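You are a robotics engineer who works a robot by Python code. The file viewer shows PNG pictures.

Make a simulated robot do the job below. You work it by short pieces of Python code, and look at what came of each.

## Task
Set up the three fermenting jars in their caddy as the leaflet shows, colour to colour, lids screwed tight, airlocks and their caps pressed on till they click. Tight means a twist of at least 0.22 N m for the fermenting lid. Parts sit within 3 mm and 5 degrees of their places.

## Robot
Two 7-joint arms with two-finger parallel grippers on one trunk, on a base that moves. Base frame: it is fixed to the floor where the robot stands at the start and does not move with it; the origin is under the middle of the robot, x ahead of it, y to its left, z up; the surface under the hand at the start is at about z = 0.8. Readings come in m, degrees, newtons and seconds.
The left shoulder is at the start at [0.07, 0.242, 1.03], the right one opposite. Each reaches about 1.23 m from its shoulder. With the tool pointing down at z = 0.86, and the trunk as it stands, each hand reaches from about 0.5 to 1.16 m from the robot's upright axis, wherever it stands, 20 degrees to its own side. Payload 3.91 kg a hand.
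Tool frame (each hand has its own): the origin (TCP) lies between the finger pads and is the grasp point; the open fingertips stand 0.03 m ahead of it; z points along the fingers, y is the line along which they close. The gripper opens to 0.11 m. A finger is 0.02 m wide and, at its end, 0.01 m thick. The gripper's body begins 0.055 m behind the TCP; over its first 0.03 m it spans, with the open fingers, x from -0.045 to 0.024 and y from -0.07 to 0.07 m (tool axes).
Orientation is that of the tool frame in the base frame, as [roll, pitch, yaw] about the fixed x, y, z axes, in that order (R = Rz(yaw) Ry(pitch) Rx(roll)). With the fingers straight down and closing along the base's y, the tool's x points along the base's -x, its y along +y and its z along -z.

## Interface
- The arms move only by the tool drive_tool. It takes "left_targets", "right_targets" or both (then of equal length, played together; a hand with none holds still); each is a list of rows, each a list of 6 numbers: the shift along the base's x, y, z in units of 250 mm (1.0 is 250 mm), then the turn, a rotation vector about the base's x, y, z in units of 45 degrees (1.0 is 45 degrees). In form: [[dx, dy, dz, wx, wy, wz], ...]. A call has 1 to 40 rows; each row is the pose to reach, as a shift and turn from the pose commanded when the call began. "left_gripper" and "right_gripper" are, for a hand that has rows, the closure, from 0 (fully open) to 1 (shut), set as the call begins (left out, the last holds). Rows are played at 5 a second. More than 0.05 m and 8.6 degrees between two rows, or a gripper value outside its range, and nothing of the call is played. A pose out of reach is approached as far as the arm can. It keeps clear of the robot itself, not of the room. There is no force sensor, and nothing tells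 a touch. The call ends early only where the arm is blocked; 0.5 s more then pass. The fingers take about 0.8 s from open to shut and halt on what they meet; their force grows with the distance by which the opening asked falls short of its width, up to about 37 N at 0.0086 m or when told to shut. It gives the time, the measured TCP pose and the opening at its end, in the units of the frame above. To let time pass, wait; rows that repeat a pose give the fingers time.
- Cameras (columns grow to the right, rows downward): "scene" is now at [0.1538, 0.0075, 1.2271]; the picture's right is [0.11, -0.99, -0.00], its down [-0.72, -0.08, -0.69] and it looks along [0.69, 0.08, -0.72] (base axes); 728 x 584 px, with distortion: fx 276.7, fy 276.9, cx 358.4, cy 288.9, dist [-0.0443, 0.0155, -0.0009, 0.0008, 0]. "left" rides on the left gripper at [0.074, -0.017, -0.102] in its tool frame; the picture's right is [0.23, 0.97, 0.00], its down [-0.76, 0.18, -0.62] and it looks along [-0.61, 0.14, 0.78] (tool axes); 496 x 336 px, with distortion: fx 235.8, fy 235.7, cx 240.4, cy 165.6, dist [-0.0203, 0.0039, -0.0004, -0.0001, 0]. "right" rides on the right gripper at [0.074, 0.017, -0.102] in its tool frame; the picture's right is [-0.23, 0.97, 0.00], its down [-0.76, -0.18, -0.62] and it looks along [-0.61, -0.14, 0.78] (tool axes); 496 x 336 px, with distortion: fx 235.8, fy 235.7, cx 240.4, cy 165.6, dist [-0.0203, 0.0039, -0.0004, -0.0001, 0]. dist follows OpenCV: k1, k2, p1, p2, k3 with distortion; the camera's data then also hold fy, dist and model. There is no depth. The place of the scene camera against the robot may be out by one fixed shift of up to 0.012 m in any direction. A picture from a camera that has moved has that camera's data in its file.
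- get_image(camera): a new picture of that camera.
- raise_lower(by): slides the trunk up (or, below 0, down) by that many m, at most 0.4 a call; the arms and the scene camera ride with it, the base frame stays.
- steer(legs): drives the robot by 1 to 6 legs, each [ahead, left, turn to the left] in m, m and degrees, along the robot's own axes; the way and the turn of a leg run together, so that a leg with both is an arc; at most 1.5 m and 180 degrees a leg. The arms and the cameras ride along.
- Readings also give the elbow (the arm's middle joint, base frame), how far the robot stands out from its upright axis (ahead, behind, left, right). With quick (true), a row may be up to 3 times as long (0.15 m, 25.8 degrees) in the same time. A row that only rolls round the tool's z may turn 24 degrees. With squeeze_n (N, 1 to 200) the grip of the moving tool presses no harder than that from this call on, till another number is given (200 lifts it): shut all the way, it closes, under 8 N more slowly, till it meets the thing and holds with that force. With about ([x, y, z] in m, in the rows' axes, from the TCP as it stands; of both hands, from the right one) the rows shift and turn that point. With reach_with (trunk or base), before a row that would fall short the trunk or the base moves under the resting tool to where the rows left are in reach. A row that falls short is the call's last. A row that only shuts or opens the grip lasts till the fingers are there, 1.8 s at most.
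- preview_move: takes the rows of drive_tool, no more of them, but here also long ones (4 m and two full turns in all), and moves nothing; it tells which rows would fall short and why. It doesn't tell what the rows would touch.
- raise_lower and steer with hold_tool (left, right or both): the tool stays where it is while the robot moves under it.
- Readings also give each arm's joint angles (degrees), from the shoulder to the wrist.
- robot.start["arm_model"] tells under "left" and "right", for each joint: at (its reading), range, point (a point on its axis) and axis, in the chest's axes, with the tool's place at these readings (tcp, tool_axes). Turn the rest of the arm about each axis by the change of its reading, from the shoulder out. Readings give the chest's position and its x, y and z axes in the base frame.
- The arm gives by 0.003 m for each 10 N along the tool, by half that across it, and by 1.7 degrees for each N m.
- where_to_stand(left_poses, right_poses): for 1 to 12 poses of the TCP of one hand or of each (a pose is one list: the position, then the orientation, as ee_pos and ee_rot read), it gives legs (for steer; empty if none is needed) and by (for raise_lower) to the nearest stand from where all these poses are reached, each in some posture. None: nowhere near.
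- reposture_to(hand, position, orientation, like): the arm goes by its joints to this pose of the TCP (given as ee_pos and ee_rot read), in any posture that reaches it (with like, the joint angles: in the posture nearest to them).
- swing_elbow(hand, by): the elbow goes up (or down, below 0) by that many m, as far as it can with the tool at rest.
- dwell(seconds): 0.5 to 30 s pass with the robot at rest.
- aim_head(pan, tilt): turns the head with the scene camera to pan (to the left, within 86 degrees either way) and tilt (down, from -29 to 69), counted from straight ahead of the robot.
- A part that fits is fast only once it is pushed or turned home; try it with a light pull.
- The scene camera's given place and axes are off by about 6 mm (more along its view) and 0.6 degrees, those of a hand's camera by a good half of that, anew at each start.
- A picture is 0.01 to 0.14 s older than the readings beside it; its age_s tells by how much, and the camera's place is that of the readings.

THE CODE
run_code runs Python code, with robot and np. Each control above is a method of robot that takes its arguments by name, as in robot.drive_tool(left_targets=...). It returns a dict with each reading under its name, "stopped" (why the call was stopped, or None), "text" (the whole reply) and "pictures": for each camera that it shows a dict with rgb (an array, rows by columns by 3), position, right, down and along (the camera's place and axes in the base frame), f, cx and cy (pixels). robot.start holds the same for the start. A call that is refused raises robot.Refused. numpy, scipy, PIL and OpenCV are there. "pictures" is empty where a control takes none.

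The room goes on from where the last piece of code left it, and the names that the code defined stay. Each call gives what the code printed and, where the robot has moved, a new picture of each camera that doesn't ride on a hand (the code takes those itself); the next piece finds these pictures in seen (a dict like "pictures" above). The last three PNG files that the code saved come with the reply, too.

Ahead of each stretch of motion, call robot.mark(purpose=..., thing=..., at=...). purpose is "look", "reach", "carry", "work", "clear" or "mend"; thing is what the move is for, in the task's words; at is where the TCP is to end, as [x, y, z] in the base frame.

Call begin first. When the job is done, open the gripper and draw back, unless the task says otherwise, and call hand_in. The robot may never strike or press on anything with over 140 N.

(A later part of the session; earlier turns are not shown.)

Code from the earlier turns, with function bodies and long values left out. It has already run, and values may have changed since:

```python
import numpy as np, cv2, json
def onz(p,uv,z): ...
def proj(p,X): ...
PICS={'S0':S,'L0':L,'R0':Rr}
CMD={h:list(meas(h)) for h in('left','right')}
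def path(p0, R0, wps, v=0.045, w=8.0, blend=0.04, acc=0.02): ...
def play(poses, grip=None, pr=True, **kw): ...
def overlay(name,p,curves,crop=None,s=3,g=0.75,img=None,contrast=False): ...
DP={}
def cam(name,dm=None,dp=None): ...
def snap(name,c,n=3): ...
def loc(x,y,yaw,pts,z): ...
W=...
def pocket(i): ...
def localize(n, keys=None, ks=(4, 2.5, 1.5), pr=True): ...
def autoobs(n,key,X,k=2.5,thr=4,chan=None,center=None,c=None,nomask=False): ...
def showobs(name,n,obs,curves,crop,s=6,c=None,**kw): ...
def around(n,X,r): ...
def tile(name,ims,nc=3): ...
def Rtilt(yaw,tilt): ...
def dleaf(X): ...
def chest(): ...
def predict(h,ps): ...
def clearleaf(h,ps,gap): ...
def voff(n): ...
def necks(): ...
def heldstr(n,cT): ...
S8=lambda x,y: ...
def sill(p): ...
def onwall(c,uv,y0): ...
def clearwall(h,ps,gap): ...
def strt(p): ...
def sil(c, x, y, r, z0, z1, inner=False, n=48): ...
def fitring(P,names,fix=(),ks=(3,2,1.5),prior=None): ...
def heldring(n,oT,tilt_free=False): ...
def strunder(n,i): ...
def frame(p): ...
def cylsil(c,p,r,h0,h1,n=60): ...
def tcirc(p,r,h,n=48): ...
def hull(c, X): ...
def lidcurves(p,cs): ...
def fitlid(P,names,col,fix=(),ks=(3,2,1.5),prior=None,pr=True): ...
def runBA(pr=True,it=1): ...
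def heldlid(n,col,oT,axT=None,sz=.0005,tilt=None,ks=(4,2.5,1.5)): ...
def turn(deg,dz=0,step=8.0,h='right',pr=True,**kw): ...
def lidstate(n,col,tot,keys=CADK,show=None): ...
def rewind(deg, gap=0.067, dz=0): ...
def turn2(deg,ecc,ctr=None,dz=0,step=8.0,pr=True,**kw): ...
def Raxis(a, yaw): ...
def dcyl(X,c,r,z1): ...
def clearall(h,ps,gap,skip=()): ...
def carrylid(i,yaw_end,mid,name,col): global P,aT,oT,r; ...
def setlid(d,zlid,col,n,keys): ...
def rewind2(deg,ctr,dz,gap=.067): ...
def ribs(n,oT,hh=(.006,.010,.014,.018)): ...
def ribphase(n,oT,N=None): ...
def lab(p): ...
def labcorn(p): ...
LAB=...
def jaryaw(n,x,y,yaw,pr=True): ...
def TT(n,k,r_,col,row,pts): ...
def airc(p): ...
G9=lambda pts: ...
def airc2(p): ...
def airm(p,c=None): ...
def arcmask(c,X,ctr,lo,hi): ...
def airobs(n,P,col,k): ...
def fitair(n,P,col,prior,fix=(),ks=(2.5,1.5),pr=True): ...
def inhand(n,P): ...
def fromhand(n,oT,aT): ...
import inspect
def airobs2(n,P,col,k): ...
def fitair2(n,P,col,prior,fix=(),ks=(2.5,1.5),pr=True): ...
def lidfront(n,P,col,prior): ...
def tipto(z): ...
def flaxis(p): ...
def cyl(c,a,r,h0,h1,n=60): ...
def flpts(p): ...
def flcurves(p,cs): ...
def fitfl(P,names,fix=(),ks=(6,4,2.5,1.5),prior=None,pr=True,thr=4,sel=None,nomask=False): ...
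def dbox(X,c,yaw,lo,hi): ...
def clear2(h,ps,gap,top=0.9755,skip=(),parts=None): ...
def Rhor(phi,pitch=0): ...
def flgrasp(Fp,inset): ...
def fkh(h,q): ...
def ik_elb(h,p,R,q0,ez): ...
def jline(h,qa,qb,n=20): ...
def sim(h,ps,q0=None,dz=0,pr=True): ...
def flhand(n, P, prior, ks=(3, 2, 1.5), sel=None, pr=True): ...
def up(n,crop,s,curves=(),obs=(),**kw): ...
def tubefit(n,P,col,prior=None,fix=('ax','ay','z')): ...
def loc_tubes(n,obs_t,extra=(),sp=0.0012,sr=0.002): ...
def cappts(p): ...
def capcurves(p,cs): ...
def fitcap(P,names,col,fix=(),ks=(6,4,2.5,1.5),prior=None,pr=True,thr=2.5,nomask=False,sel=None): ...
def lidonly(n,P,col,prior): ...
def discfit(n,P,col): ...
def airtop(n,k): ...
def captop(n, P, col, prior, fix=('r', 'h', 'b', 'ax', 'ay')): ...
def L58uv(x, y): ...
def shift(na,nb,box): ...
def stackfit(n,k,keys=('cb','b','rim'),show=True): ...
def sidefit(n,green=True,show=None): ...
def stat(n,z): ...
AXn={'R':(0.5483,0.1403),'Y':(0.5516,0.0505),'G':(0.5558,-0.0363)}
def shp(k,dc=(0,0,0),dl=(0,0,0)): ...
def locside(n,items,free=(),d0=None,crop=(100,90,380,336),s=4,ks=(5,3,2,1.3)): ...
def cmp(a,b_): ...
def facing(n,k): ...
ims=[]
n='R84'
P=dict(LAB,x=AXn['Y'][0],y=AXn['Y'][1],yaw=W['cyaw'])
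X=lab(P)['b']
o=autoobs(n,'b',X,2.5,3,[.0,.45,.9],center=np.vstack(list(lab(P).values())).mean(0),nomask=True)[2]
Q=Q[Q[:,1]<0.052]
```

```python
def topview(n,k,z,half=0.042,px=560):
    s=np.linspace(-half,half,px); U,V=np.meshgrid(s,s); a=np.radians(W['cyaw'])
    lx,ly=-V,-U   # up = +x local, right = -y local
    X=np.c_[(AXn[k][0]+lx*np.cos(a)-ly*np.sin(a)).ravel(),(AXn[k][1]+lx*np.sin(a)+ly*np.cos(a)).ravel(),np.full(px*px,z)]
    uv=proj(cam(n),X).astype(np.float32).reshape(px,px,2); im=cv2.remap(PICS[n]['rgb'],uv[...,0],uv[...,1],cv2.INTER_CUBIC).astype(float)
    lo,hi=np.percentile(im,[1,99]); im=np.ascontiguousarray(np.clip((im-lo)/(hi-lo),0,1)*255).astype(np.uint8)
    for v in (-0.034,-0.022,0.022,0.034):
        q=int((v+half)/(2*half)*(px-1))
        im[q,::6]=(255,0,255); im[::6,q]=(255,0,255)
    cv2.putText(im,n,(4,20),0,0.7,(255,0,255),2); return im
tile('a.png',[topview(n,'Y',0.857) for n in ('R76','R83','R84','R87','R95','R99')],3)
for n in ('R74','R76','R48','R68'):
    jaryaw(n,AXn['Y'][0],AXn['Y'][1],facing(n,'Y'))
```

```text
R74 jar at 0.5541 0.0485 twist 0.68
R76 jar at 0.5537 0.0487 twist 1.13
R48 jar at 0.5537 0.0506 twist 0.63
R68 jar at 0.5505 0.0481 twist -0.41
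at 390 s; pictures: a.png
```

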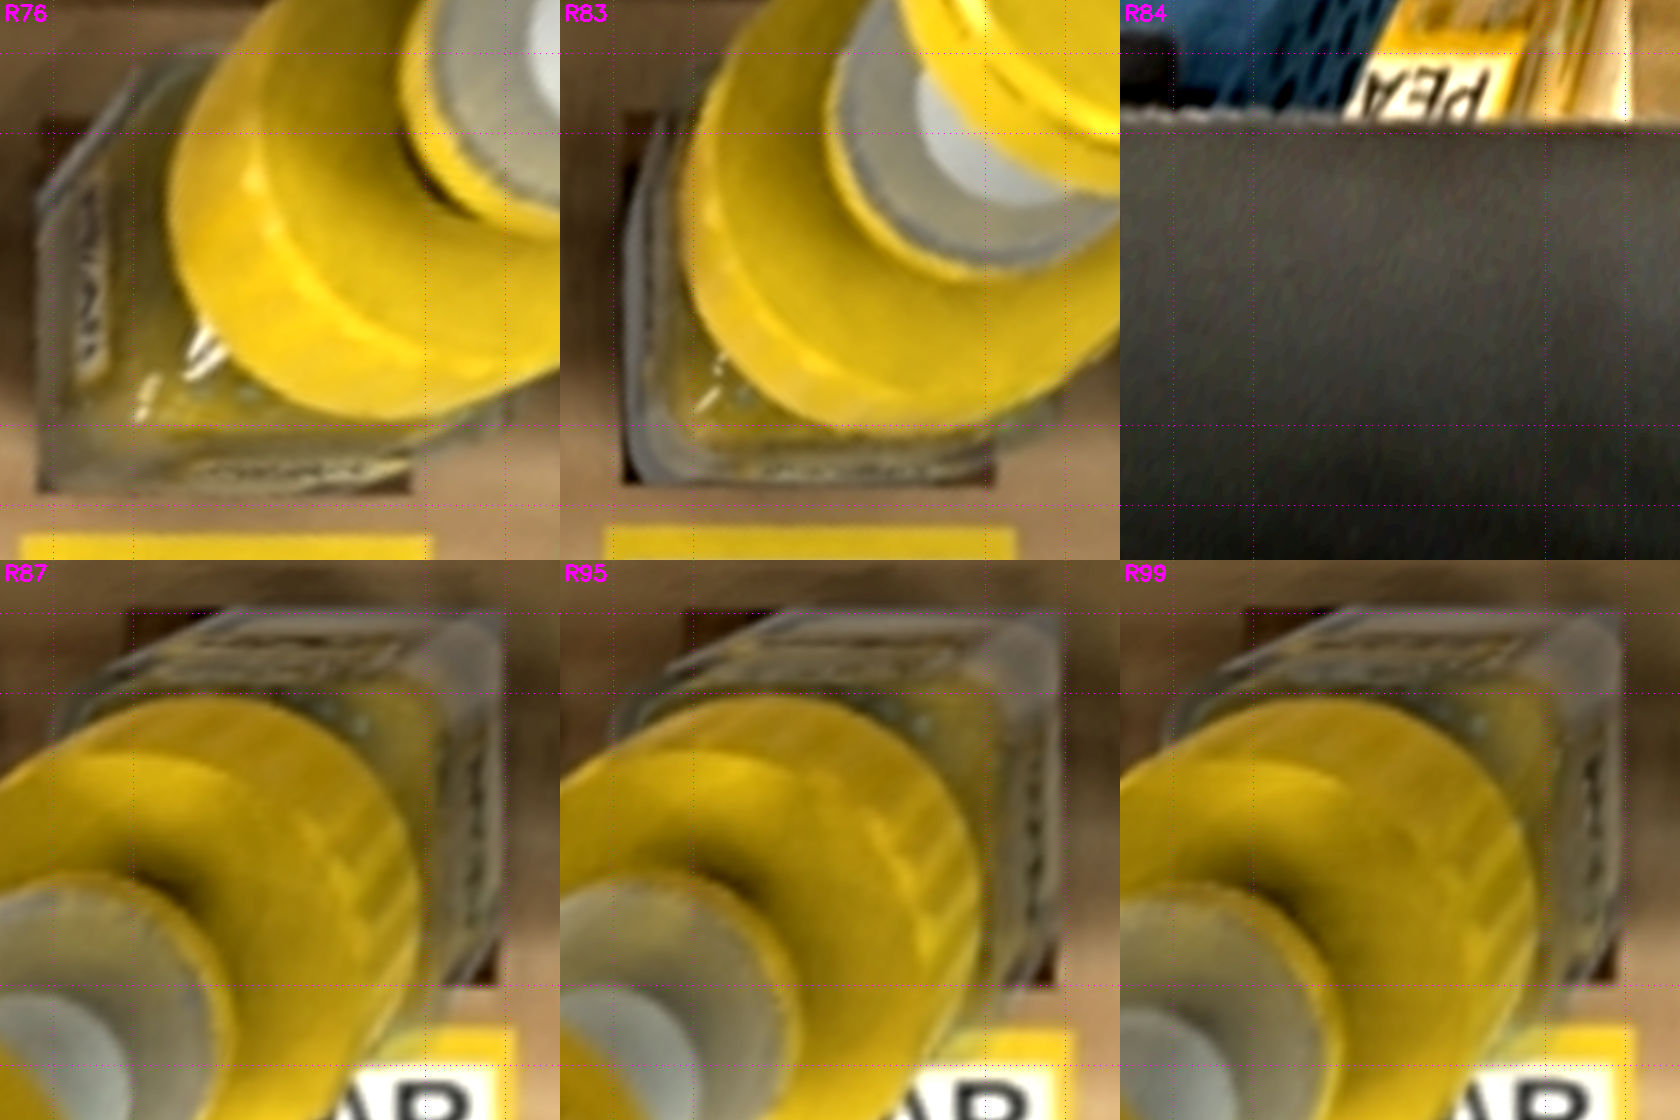

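```python
fin=np.array([0.61,-0.25,1.02])
ps=path(*CMD['right'],[(fin,None)]); sim('right',ps); clear2('right',ps,0.11,top=0.979)
robot.mark(purpose='clear',thing='fermenting jars',at=list(fin))
r=play({'right':ps},{'right':0.0})
snap('S9','scene',5); snap('R107','right',3); snap('L72','left',3)
tile('a.png',[overlay(None,cam('S9'),[],(190,200,350,340),5),overlay(None,cam('S1'),[],(20,130,680,400),1.4)],2)
tile('b.png',[up('R107',(120,150,360,336),3.5),up('L72',(200,130,420,336),3.3)],2)
```

```text
n 5 q end [  85.   39.  -96.   98.   -0.   61. -101.] qmin [  81.   28.  -97.   92.   -1.   55. -104.] qmax [  85.   39.  -96.   98.   -0.   61. -101.] 
  maxdq [1. 4. 0. 2. 0. 2. 1.] elb end [ 0.412 -0.815  1.113] min z 1.072 max y -0.729 err 0.0002
   body [('leaf', 106.4), ('table', 115.9), ('caddy', 127.3)]
   cam [('leaf', 185.2), ('airG', 189.6), ('lidG', 207.4)]
   wrist [('table', 96.4), ('leaf', 146.2), ('caddy', 176.2)]
   fing [('lidG', 79.4), ('airG', 80.9), ('jarG', 90.3)]
right n 5 t 391.1 pos [ 0.6113 -0.2499  1.0204] err mm [1.3 0.1 0.4] deg [-0.24  0.17  0.  ] gap 0.1096 
   q [84.7, 38.9, -96.2, 97.3, -0.8, 61.5, -100.1] elb [0.4099, -0.822, 1.109] out [0.869, 0.27, 0.84, 0.636]
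NOTE ["right joints allow a turn about the tool's z of: [300.0, -120.0]"]
at 391 s; pictures: scene, a.png, b.png
```

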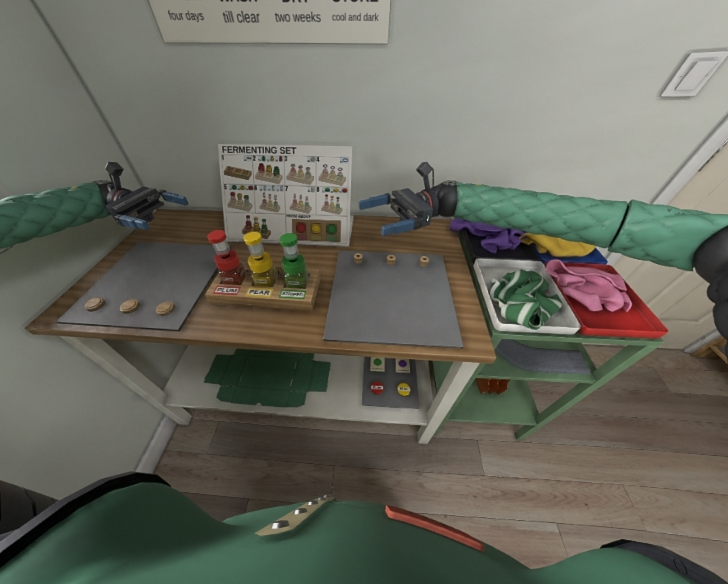

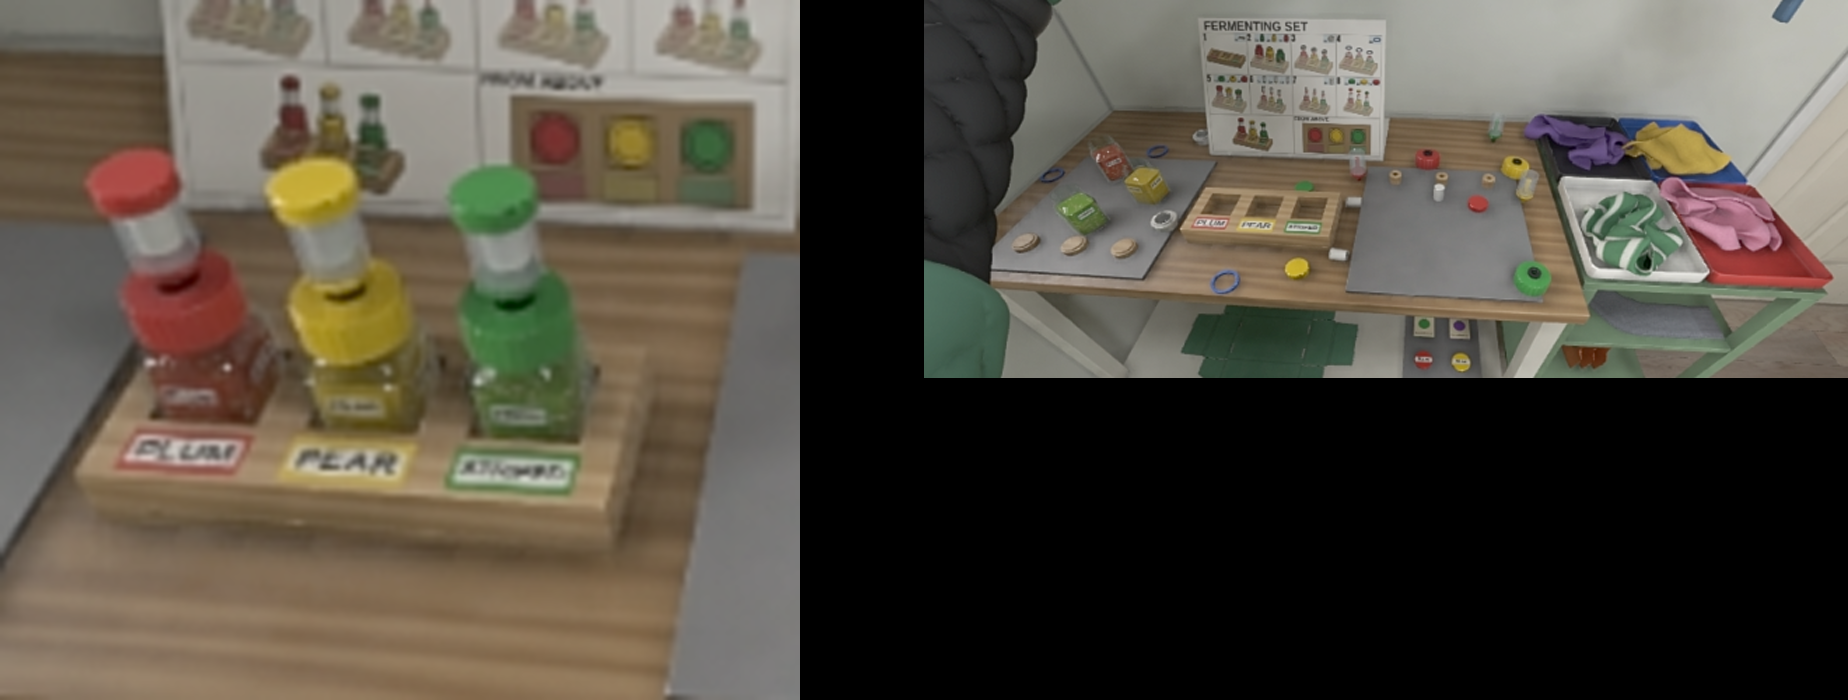

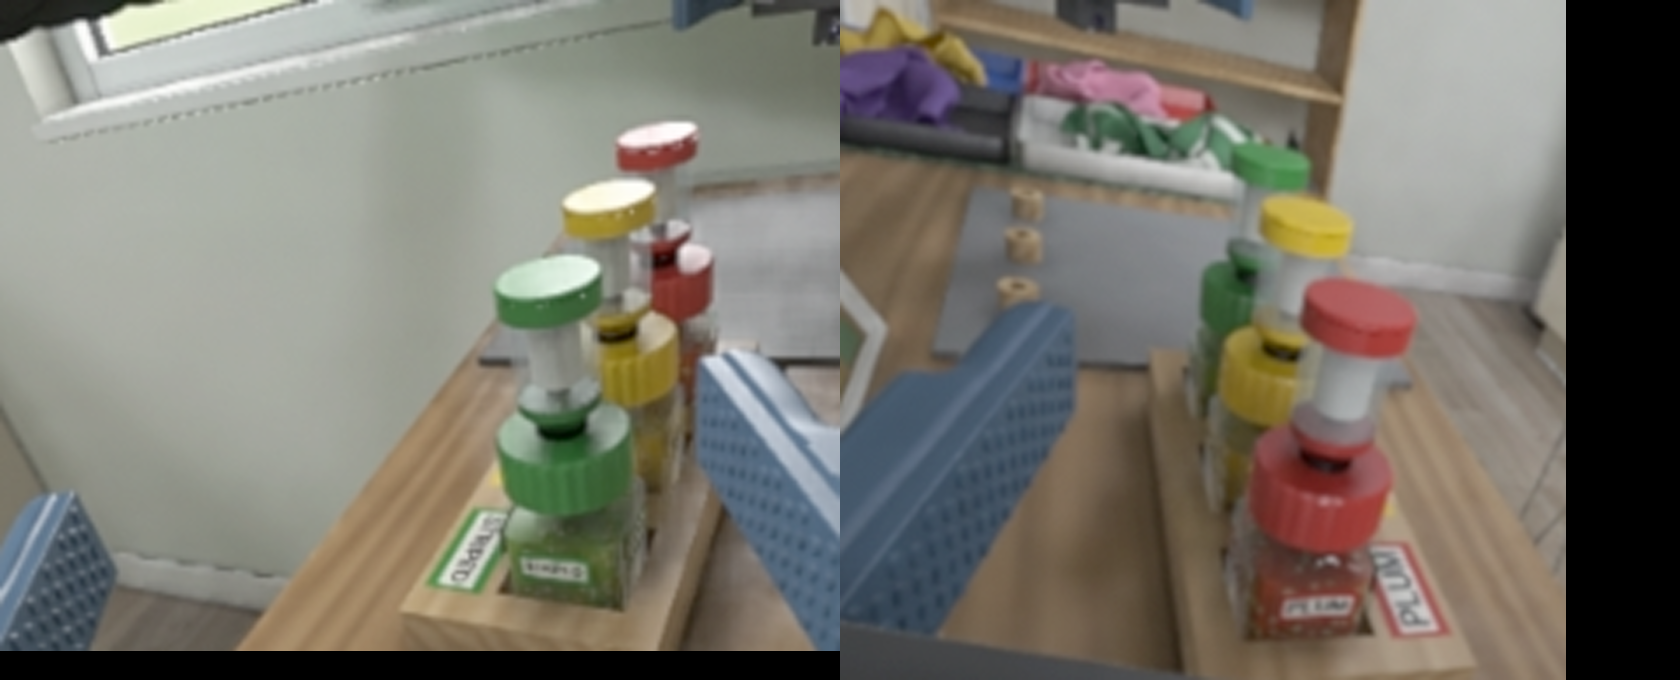

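Request:
hand_in()

```text
Handed in.
```

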